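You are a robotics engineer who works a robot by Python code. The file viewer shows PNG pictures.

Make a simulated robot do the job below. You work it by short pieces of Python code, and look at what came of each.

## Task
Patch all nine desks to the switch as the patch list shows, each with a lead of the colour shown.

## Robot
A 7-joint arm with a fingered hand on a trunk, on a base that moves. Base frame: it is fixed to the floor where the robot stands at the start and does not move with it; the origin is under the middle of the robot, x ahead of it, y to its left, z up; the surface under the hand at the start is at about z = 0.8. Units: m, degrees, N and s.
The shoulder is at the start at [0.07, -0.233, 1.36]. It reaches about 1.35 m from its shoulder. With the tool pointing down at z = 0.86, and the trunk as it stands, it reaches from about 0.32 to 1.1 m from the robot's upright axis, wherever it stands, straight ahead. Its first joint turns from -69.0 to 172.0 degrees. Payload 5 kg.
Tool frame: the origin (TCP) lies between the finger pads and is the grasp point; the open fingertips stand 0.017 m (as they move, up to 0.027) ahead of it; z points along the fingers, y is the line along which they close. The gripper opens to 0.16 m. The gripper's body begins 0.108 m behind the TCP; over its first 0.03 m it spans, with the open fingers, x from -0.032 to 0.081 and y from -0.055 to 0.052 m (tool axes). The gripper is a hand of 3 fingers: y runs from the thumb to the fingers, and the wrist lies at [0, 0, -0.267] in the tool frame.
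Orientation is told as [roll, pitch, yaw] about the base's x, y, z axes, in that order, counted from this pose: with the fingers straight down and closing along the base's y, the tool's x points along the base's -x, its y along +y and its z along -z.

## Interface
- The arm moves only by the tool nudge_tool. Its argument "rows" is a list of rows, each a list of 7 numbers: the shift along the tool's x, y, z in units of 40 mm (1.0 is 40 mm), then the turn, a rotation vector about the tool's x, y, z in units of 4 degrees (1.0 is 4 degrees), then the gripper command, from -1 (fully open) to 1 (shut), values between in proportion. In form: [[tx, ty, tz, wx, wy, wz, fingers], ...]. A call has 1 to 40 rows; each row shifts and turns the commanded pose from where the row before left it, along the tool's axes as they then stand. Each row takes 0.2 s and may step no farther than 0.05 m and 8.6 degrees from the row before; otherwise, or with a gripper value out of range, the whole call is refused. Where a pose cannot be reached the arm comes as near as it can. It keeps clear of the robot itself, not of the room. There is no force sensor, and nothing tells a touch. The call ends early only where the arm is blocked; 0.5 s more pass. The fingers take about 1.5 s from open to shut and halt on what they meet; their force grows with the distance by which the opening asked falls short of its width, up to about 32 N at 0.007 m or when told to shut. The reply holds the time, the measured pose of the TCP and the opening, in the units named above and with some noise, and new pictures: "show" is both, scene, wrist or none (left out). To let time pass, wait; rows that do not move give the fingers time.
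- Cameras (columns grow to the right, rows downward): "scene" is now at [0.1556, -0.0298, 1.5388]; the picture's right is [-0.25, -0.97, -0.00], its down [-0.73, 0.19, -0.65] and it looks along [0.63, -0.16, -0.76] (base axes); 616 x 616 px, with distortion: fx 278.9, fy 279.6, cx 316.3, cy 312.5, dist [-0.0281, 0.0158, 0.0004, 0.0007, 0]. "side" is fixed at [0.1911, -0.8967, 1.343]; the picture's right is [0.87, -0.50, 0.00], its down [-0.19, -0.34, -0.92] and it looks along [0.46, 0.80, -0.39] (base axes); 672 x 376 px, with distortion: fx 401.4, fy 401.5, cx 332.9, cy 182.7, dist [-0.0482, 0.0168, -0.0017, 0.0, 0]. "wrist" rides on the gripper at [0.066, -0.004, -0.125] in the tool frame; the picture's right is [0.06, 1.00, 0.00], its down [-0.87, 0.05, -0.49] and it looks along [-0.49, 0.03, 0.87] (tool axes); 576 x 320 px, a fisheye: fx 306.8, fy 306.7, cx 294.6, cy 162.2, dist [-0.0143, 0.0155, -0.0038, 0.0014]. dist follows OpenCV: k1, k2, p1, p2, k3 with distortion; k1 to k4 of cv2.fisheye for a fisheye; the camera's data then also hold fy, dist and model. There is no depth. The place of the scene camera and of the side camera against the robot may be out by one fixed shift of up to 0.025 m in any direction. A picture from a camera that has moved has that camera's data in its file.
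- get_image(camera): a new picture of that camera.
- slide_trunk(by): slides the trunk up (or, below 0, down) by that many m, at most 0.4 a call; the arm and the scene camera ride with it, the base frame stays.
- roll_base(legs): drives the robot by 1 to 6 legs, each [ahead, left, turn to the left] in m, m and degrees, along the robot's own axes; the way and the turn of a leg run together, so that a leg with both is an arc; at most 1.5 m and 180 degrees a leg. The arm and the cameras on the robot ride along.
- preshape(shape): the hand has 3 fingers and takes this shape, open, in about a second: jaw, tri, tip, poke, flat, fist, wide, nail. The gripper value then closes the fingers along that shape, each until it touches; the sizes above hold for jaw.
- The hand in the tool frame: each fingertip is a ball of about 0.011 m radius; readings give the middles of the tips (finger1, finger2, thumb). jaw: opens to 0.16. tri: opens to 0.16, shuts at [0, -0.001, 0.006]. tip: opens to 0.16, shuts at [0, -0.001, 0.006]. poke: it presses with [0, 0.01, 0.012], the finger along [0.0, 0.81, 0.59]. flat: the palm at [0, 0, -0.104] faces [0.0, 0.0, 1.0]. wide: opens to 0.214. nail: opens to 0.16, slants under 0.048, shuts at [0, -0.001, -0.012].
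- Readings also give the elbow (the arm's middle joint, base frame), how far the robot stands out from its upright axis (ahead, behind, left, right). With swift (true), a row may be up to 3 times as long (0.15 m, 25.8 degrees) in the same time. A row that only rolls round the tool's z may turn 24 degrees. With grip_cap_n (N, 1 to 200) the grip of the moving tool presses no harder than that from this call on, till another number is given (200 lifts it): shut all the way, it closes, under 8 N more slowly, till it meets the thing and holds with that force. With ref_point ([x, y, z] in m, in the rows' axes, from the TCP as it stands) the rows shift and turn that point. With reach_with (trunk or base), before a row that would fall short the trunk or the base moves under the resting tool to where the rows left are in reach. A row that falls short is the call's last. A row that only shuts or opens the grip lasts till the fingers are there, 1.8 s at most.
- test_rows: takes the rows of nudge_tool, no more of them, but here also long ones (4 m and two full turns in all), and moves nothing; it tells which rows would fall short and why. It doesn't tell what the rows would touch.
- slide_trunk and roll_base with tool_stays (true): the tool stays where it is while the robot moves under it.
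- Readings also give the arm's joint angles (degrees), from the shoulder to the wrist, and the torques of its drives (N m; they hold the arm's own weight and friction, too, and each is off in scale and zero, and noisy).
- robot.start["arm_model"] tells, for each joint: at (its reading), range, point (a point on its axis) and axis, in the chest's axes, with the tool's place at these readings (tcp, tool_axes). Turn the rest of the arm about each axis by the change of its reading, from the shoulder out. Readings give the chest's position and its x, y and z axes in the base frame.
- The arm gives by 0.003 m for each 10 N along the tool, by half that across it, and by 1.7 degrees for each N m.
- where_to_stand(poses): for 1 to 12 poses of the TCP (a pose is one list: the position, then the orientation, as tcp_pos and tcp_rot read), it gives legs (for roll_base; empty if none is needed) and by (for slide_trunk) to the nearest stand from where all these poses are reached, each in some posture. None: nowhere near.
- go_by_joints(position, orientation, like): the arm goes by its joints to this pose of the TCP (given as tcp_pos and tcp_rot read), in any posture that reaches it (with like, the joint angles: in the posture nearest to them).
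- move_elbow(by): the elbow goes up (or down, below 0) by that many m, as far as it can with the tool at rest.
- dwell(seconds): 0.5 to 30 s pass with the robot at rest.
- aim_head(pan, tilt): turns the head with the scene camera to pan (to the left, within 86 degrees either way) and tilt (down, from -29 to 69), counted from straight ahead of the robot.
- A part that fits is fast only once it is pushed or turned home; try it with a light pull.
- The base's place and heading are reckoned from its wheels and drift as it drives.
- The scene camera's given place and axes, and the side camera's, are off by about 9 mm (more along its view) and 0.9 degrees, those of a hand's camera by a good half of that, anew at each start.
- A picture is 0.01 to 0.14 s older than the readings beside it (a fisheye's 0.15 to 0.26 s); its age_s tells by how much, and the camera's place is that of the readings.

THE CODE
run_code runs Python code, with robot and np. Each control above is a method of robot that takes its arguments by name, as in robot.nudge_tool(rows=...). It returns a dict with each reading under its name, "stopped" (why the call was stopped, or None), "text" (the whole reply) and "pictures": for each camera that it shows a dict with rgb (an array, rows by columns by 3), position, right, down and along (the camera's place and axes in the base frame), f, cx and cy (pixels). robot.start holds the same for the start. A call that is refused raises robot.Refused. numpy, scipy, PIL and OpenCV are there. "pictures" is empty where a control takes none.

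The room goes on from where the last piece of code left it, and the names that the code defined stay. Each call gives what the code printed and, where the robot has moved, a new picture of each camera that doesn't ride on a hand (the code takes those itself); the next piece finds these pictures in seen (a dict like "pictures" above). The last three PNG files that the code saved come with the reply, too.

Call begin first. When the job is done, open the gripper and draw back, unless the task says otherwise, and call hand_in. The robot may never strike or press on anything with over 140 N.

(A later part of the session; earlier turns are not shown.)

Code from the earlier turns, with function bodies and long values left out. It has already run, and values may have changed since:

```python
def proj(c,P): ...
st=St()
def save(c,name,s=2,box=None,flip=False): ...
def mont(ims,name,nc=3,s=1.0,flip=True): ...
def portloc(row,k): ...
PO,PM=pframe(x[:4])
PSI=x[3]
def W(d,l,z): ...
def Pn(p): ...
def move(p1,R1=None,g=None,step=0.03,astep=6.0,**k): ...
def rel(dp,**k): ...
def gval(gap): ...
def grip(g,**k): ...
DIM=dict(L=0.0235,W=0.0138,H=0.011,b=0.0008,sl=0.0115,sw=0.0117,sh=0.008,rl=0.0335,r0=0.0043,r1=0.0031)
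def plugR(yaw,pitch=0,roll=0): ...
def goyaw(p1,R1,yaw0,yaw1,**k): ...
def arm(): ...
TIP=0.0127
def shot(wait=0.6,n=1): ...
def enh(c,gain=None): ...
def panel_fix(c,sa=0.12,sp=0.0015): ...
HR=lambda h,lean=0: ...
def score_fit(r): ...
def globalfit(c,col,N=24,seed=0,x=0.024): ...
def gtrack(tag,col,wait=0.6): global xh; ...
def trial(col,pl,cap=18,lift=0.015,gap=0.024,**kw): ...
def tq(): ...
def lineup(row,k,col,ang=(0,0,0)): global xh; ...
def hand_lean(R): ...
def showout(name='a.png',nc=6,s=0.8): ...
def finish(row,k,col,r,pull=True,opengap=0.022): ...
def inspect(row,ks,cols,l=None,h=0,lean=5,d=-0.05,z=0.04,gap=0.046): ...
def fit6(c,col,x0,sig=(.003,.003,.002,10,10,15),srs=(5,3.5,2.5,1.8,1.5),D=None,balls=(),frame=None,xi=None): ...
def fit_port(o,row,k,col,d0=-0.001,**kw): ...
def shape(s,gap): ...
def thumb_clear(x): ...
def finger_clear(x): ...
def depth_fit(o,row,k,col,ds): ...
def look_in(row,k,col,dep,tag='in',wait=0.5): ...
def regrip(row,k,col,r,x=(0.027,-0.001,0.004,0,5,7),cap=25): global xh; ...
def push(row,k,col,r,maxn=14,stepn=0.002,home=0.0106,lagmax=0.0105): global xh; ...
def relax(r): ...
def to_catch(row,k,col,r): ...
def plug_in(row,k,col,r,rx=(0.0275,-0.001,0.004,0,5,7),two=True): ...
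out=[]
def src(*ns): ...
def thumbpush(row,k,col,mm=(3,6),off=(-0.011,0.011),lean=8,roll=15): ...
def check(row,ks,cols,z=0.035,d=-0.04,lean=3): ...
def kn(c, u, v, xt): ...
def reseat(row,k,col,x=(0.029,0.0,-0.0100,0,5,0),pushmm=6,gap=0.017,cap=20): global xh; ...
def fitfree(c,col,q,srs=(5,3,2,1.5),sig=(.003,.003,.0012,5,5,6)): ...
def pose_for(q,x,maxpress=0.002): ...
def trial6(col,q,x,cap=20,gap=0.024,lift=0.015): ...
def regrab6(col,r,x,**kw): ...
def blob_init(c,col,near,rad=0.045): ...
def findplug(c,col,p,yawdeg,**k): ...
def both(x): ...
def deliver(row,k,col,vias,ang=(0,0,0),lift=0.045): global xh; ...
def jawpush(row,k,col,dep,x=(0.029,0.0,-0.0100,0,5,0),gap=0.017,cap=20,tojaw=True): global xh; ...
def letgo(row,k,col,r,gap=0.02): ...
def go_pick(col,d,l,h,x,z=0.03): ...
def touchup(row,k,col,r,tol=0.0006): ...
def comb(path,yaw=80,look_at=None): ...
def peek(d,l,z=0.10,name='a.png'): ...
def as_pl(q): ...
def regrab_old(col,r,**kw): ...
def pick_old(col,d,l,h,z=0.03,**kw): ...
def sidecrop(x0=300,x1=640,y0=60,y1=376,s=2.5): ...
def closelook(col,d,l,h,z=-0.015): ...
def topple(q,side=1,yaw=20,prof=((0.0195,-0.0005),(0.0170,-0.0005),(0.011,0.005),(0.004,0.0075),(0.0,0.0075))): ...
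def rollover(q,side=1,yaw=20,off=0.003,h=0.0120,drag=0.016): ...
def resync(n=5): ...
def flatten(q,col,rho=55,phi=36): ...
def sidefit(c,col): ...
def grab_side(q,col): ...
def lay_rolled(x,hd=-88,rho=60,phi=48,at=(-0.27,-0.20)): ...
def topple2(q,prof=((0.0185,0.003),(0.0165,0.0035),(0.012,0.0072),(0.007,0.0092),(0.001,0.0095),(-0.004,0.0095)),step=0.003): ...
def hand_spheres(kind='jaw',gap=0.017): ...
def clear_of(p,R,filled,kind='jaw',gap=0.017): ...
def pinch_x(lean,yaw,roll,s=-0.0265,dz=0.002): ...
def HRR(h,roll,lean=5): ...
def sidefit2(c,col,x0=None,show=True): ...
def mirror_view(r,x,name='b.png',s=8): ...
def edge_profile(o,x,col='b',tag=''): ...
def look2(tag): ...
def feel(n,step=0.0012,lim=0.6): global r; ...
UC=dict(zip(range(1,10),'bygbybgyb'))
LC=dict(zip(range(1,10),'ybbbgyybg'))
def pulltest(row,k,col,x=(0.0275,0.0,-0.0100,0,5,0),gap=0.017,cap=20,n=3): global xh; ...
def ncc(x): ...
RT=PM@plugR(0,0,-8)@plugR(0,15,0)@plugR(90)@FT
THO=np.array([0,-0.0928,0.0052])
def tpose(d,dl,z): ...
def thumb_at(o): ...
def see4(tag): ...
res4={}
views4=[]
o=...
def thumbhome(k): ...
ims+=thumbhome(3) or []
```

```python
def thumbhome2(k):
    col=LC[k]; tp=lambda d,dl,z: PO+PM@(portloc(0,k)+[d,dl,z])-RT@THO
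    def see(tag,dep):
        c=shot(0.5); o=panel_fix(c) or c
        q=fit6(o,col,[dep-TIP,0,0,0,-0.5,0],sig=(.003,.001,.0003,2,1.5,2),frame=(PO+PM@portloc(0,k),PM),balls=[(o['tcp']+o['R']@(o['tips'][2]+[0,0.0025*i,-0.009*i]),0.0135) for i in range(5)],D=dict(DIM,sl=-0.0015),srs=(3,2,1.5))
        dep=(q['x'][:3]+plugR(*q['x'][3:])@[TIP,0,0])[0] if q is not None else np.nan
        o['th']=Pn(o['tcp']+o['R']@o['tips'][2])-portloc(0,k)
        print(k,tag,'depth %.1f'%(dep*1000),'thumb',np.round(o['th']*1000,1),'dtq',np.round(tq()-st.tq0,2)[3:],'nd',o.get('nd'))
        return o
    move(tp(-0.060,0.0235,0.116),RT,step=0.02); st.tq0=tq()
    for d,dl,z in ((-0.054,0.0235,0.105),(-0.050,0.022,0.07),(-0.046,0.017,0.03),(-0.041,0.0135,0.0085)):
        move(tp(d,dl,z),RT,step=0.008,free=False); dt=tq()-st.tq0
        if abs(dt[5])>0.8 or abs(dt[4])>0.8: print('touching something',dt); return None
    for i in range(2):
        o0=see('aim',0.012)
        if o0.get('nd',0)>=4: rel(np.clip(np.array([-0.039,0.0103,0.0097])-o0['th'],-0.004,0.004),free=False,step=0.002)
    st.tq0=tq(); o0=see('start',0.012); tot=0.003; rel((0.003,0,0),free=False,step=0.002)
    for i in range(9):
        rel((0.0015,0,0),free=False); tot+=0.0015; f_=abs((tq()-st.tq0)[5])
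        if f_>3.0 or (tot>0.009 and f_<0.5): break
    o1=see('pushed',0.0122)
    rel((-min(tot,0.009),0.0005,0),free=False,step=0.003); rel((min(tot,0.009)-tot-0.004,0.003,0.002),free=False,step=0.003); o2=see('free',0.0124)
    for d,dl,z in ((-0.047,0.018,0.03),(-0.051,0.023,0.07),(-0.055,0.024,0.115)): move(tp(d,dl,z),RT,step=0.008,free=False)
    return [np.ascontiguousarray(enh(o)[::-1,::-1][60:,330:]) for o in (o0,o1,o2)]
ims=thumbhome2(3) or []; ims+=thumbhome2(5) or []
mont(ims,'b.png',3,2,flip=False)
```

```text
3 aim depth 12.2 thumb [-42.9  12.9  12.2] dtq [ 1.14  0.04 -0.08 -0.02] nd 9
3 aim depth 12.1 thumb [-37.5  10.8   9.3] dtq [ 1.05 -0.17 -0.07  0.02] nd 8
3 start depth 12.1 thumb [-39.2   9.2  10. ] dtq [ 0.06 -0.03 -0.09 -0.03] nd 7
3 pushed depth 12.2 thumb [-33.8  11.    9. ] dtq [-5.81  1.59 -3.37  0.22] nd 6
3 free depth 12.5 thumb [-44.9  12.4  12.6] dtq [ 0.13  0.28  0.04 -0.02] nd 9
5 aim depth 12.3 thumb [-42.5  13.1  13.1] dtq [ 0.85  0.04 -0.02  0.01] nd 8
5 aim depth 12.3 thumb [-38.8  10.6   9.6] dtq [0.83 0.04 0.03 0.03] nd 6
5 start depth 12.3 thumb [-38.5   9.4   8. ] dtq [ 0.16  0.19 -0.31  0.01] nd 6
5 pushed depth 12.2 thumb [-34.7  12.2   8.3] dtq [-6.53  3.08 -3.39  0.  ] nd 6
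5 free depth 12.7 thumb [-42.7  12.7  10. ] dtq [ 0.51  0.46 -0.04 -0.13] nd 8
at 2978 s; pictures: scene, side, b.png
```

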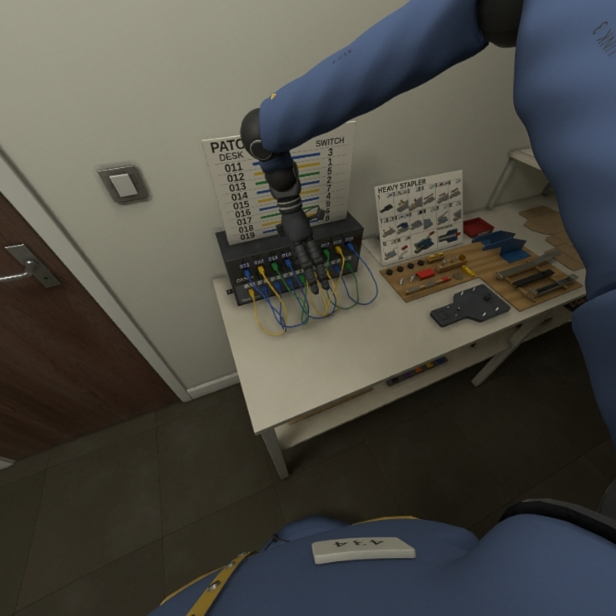

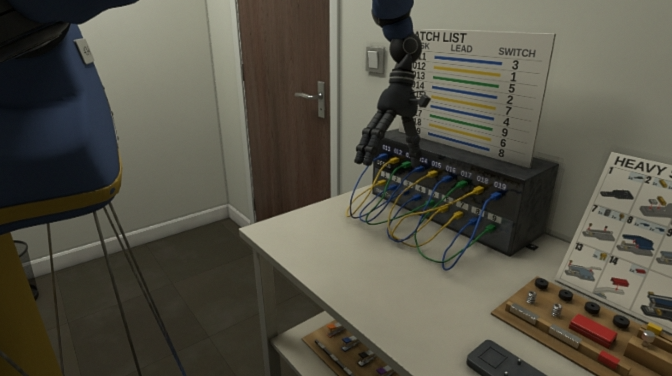

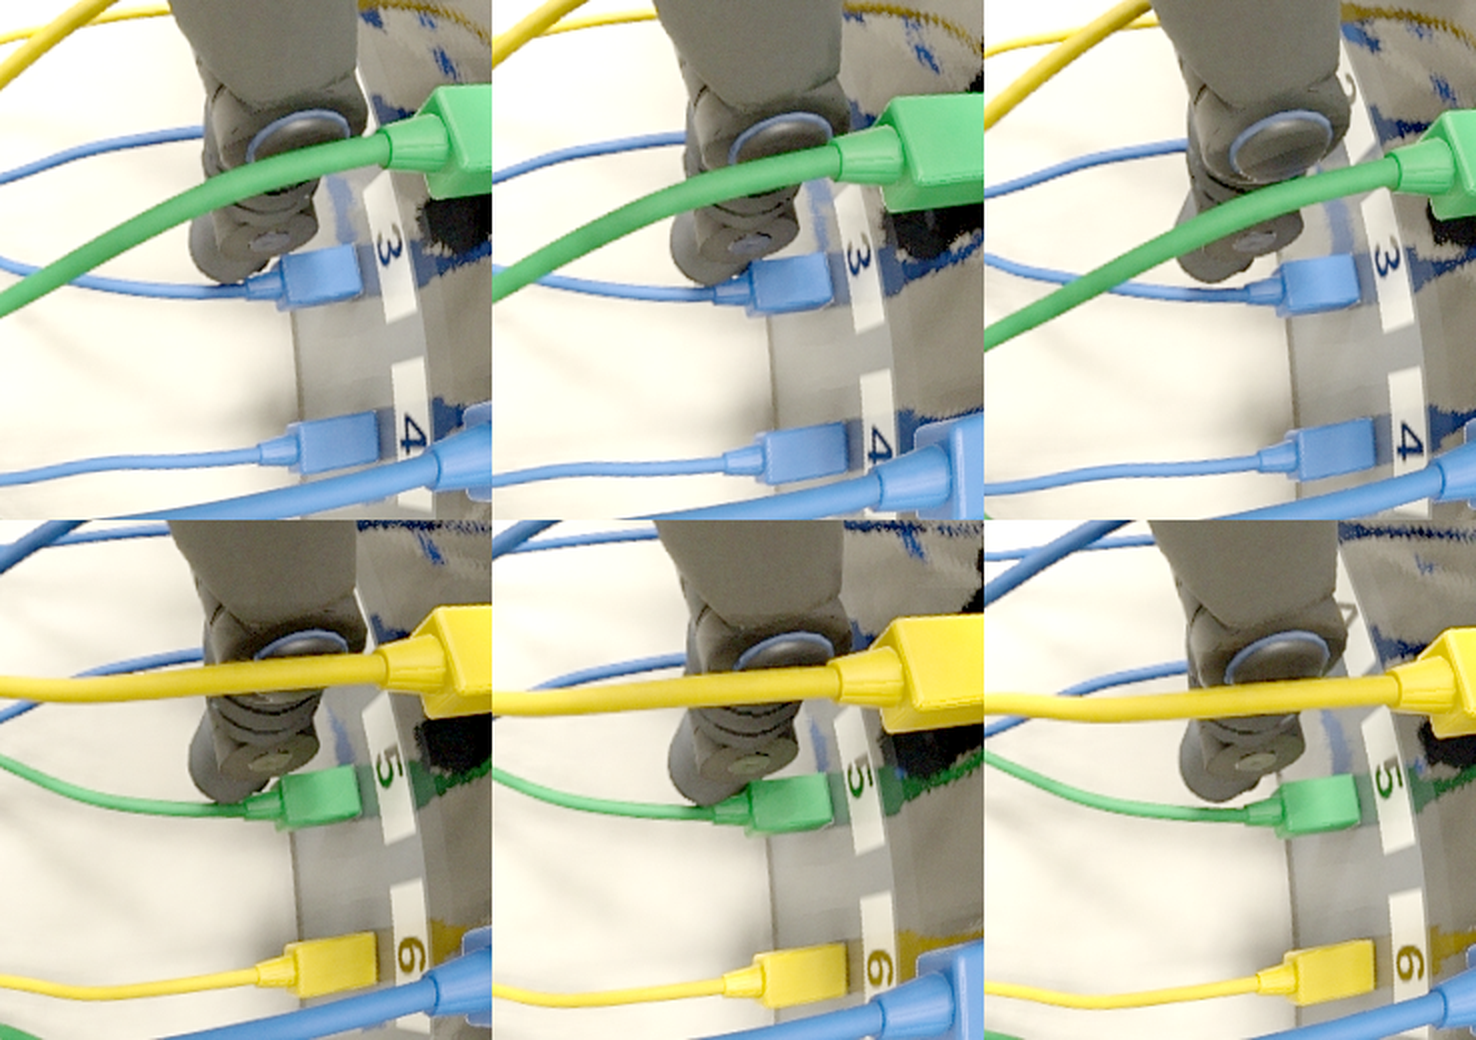

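```python
out.clear(); move(st.p+PM@[-0.02,0,0.05]); goyaw(W(-0.09,0.0,0.19),HR(0,0),PSI+90,PSI); st.head=0; grip(gval(0.12)); fin=[]
move(W(-0.07,-0.207,0.17))
for l in np.arange(-0.207,0.22,0.046):
    move(W(-0.062,l,0.135),HR(0,0)); c=shot(0.5,n=2); fin.append(panel_fix(c))
for row,cols in ((0,LC),(1,UC)):
    for k in range(1,10):
        v=[]
        for o in fin:
            if o is None: continue
            dl=Pn(o['position'])[1]-portloc(row,k)[1]
            if abs(dl)>(0.085 if row==0 else 0.04): continue
            q=depth_fit(o,row,k,cols[k],[0.0124,0.0112,0.009])
            if q is not None: v.append(round(float((q['x'][:3]+plugR(*q['x'][3:])@[TIP,0,0])[0]*1000),1))
        print('LU'[row],k,cols[k],v)
move(W(-0.15,0.15,0.19),HR(0,5)); grip(-1); ov=[]
for l in (0.11,0.0,-0.11):
    move(W(-0.20,l,0.125),HR(0,8)); ov.append(shot(0.6,n=3))
crop=lambda c: np.ascontiguousarray(enh(c)[::-1,::-1][:,115:445])
mont([crop(c) for c in ov[:2]],'a.png',2,2.9,flip=False); save(crop(ov[2]),'b.png',2.9)
```

```text
L 1 y [12.4, 12.5, 12.0]
L 2 b [12.5, 12.2, 12.4, 12.2]
L 3 b [12.5, 12.5, 12.6, 12.8]
L 4 b [12.1, 12.5, 12.4, 12.6]
L 5 g [12.4, 12.3, 12.5, 12.5]
L 6 y [12.3, 12.3, 12.3, 12.4]
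L 7 y [12.0, 12.2, 11.8, 12.1]
L 8 b [12.4, 12.4, 12.0, 12.3]
L 9 g [12.1, 12.4, 12.1]
U 1 b [12.7, 12.6]
U 2 y [12.6, 12.7]
U 3 g [12.4, 12.7]
U 4 b [12.6, 12.5]
U 5 y [12.6, 12.6]
U 6 b [12.5, 12.4]
U 7 g [12.6, 12.5]
U 8 y [12.9, 12.8]
U 9 b [12.7, 12.7]
at 3008 s; pictures: scene, side, a.png, b.png
```

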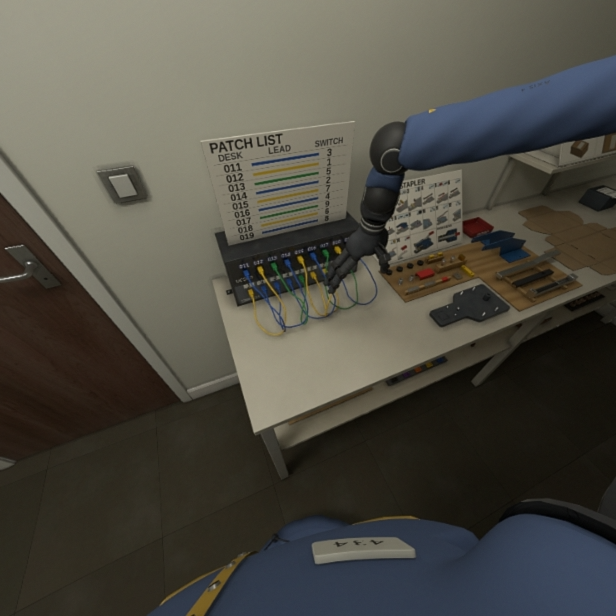

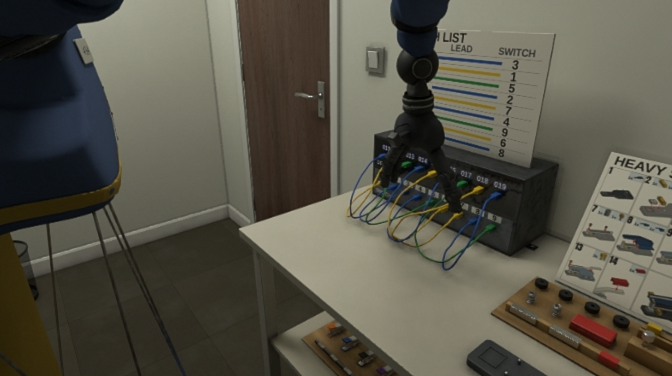

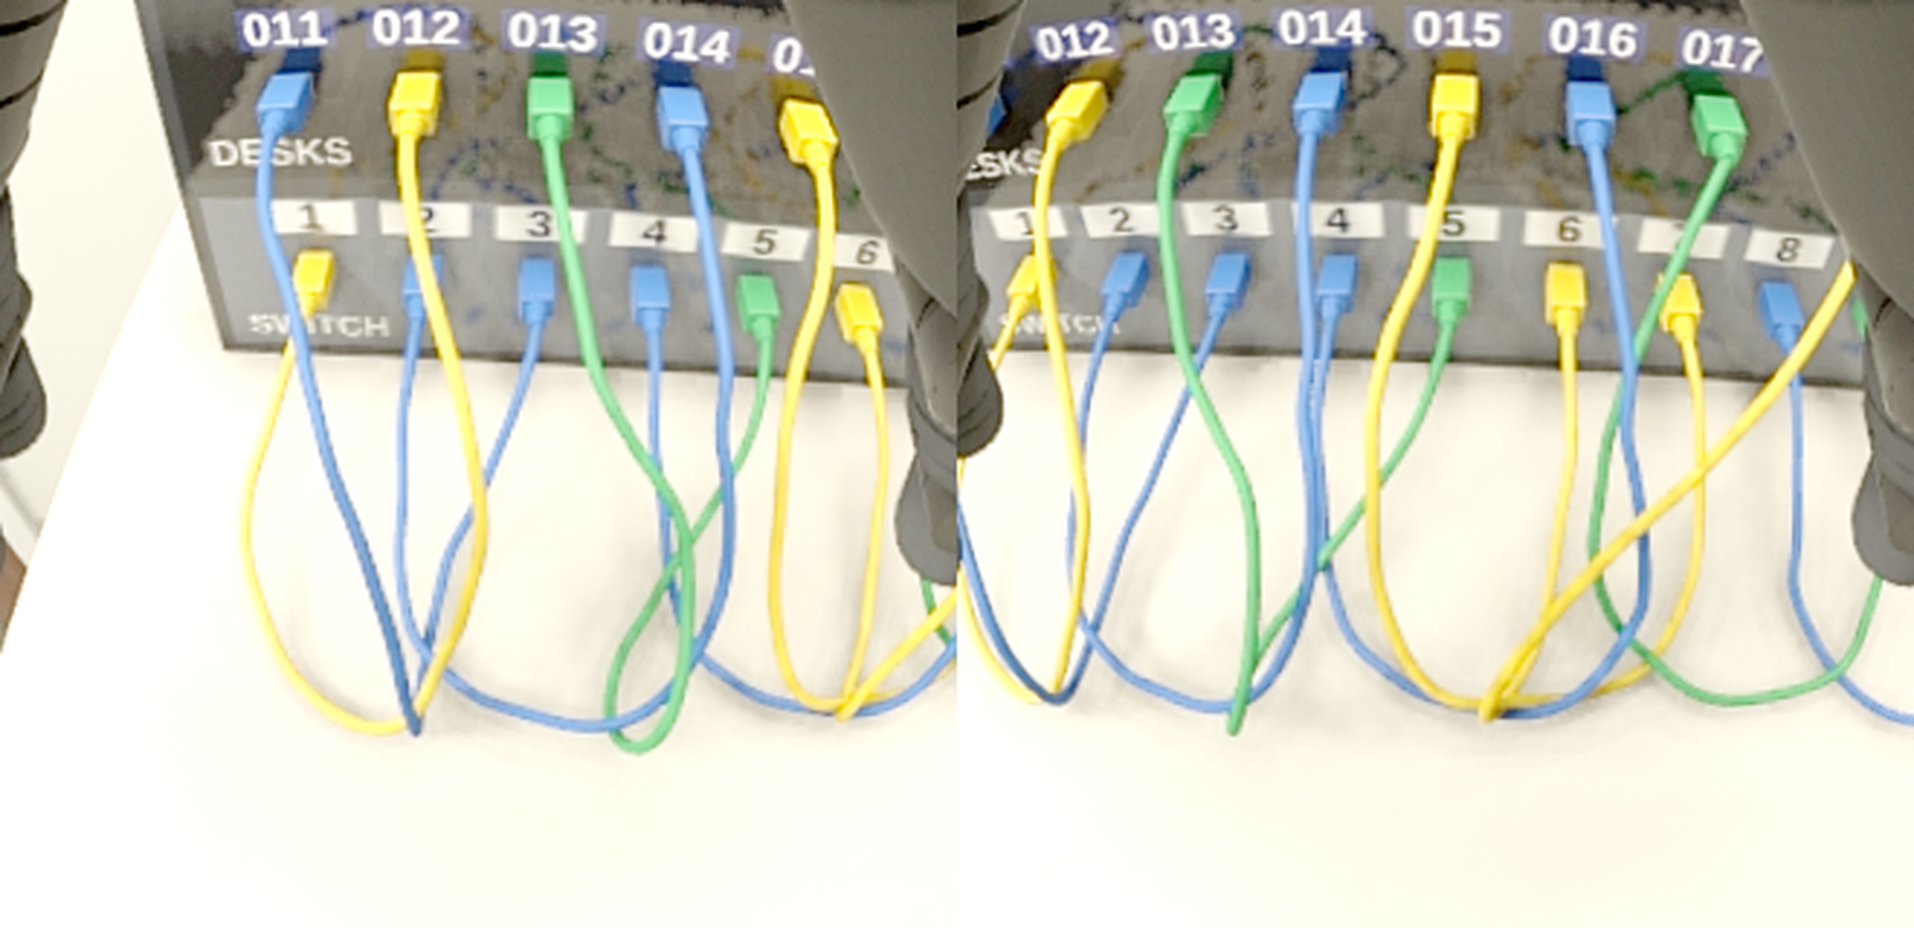

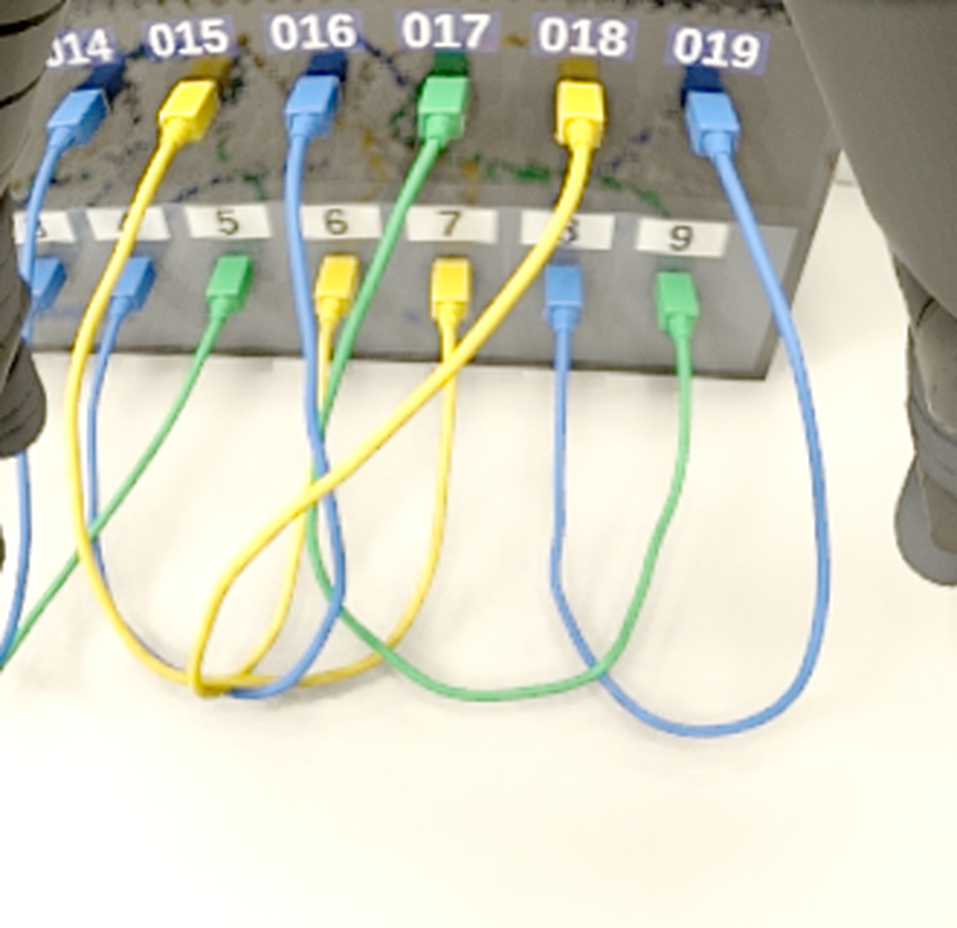

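```python
move(W(-0.28,-0.14,0.20),HR(0,5)); move(W(-0.36,-0.26,0.24),HR(0,5)); grip(-1); robot.dwell(seconds=5); arm(); print(st.r['finger_gap'])
a=robot.get_image(camera='scene')['pictures']['scene']['rgb']; b=robot.start['pictures']['scene']['rgb']
mont([np.ascontiguousarray(x[90:440,170:616]) for x in (b,a)],'a.png',2,2,flip=False)
```

```text
q [131.1, 71.6, -125.2, 124.8, -83.1, 8.5, 41.0] elbow(panel) [-0.755 -0.483  0.622] tcp(panel) [-0.3614 -0.2613  0.2407] rpy [-0.2, -5.1, 9.3]
0.1598
at 3018 s; pictures: scene, side, a.png
```

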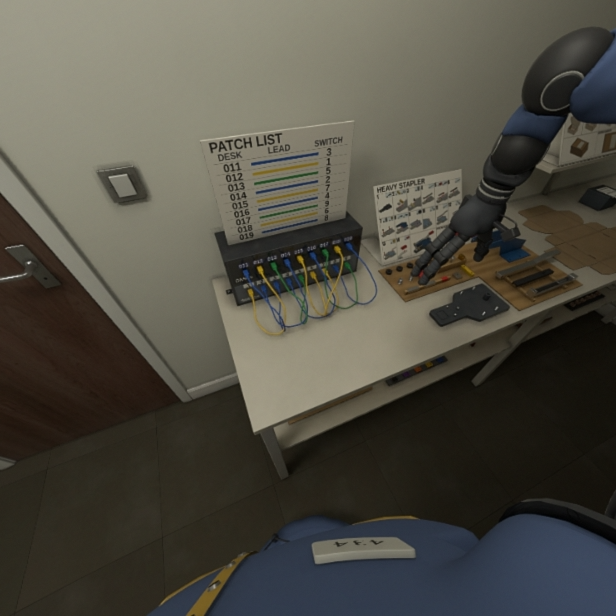

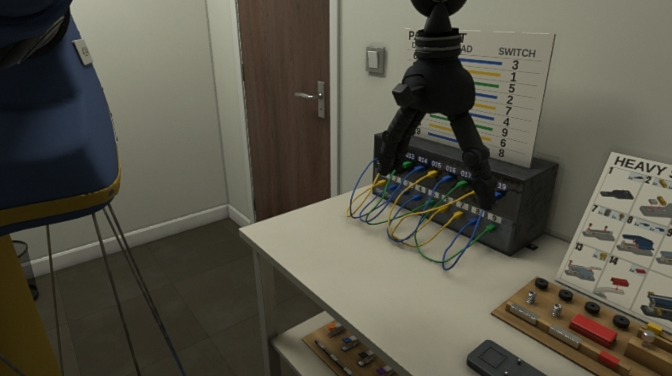

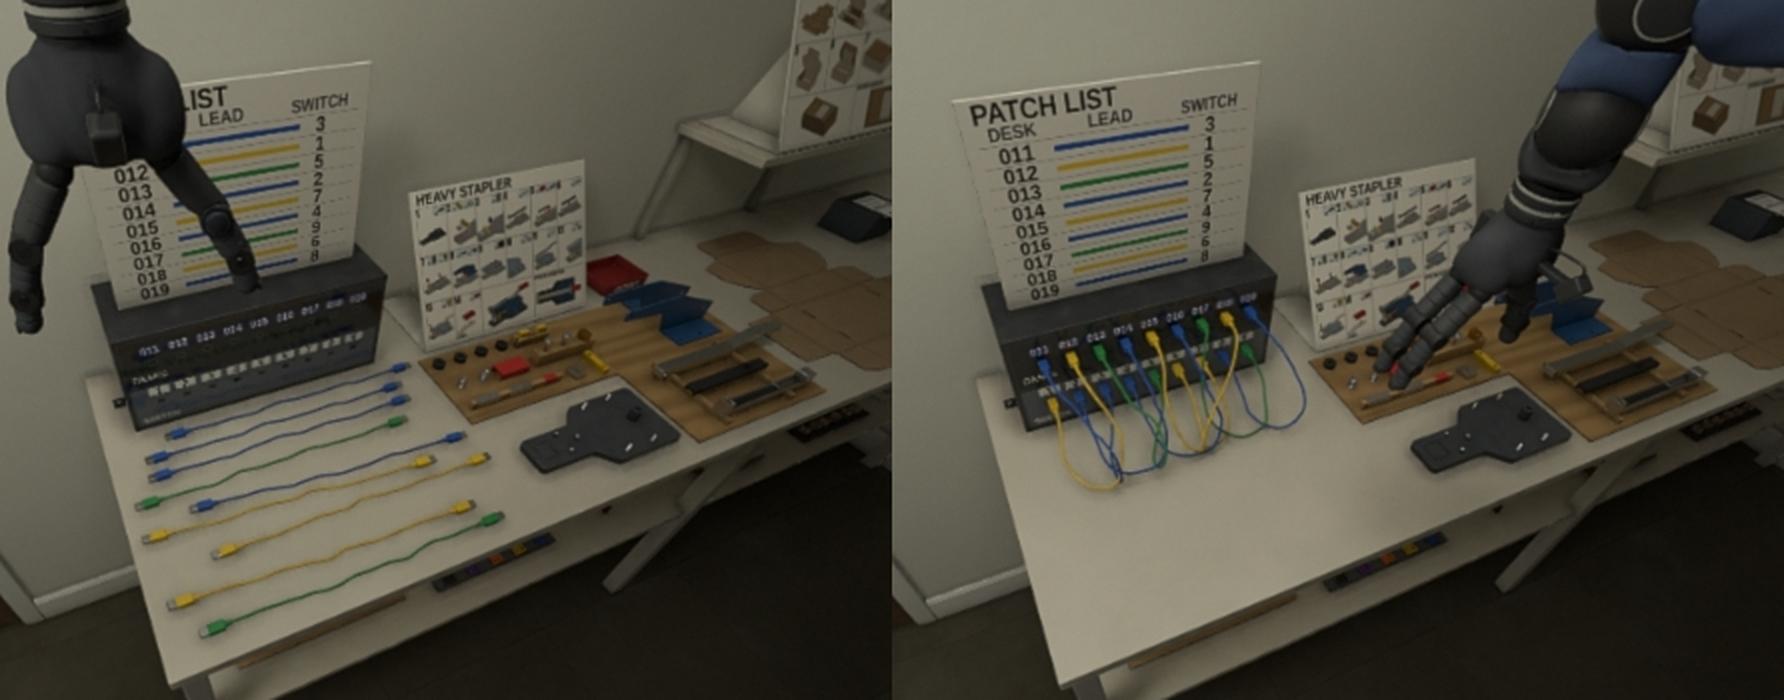

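Request:
hand_in()

```text
Handed in.
```

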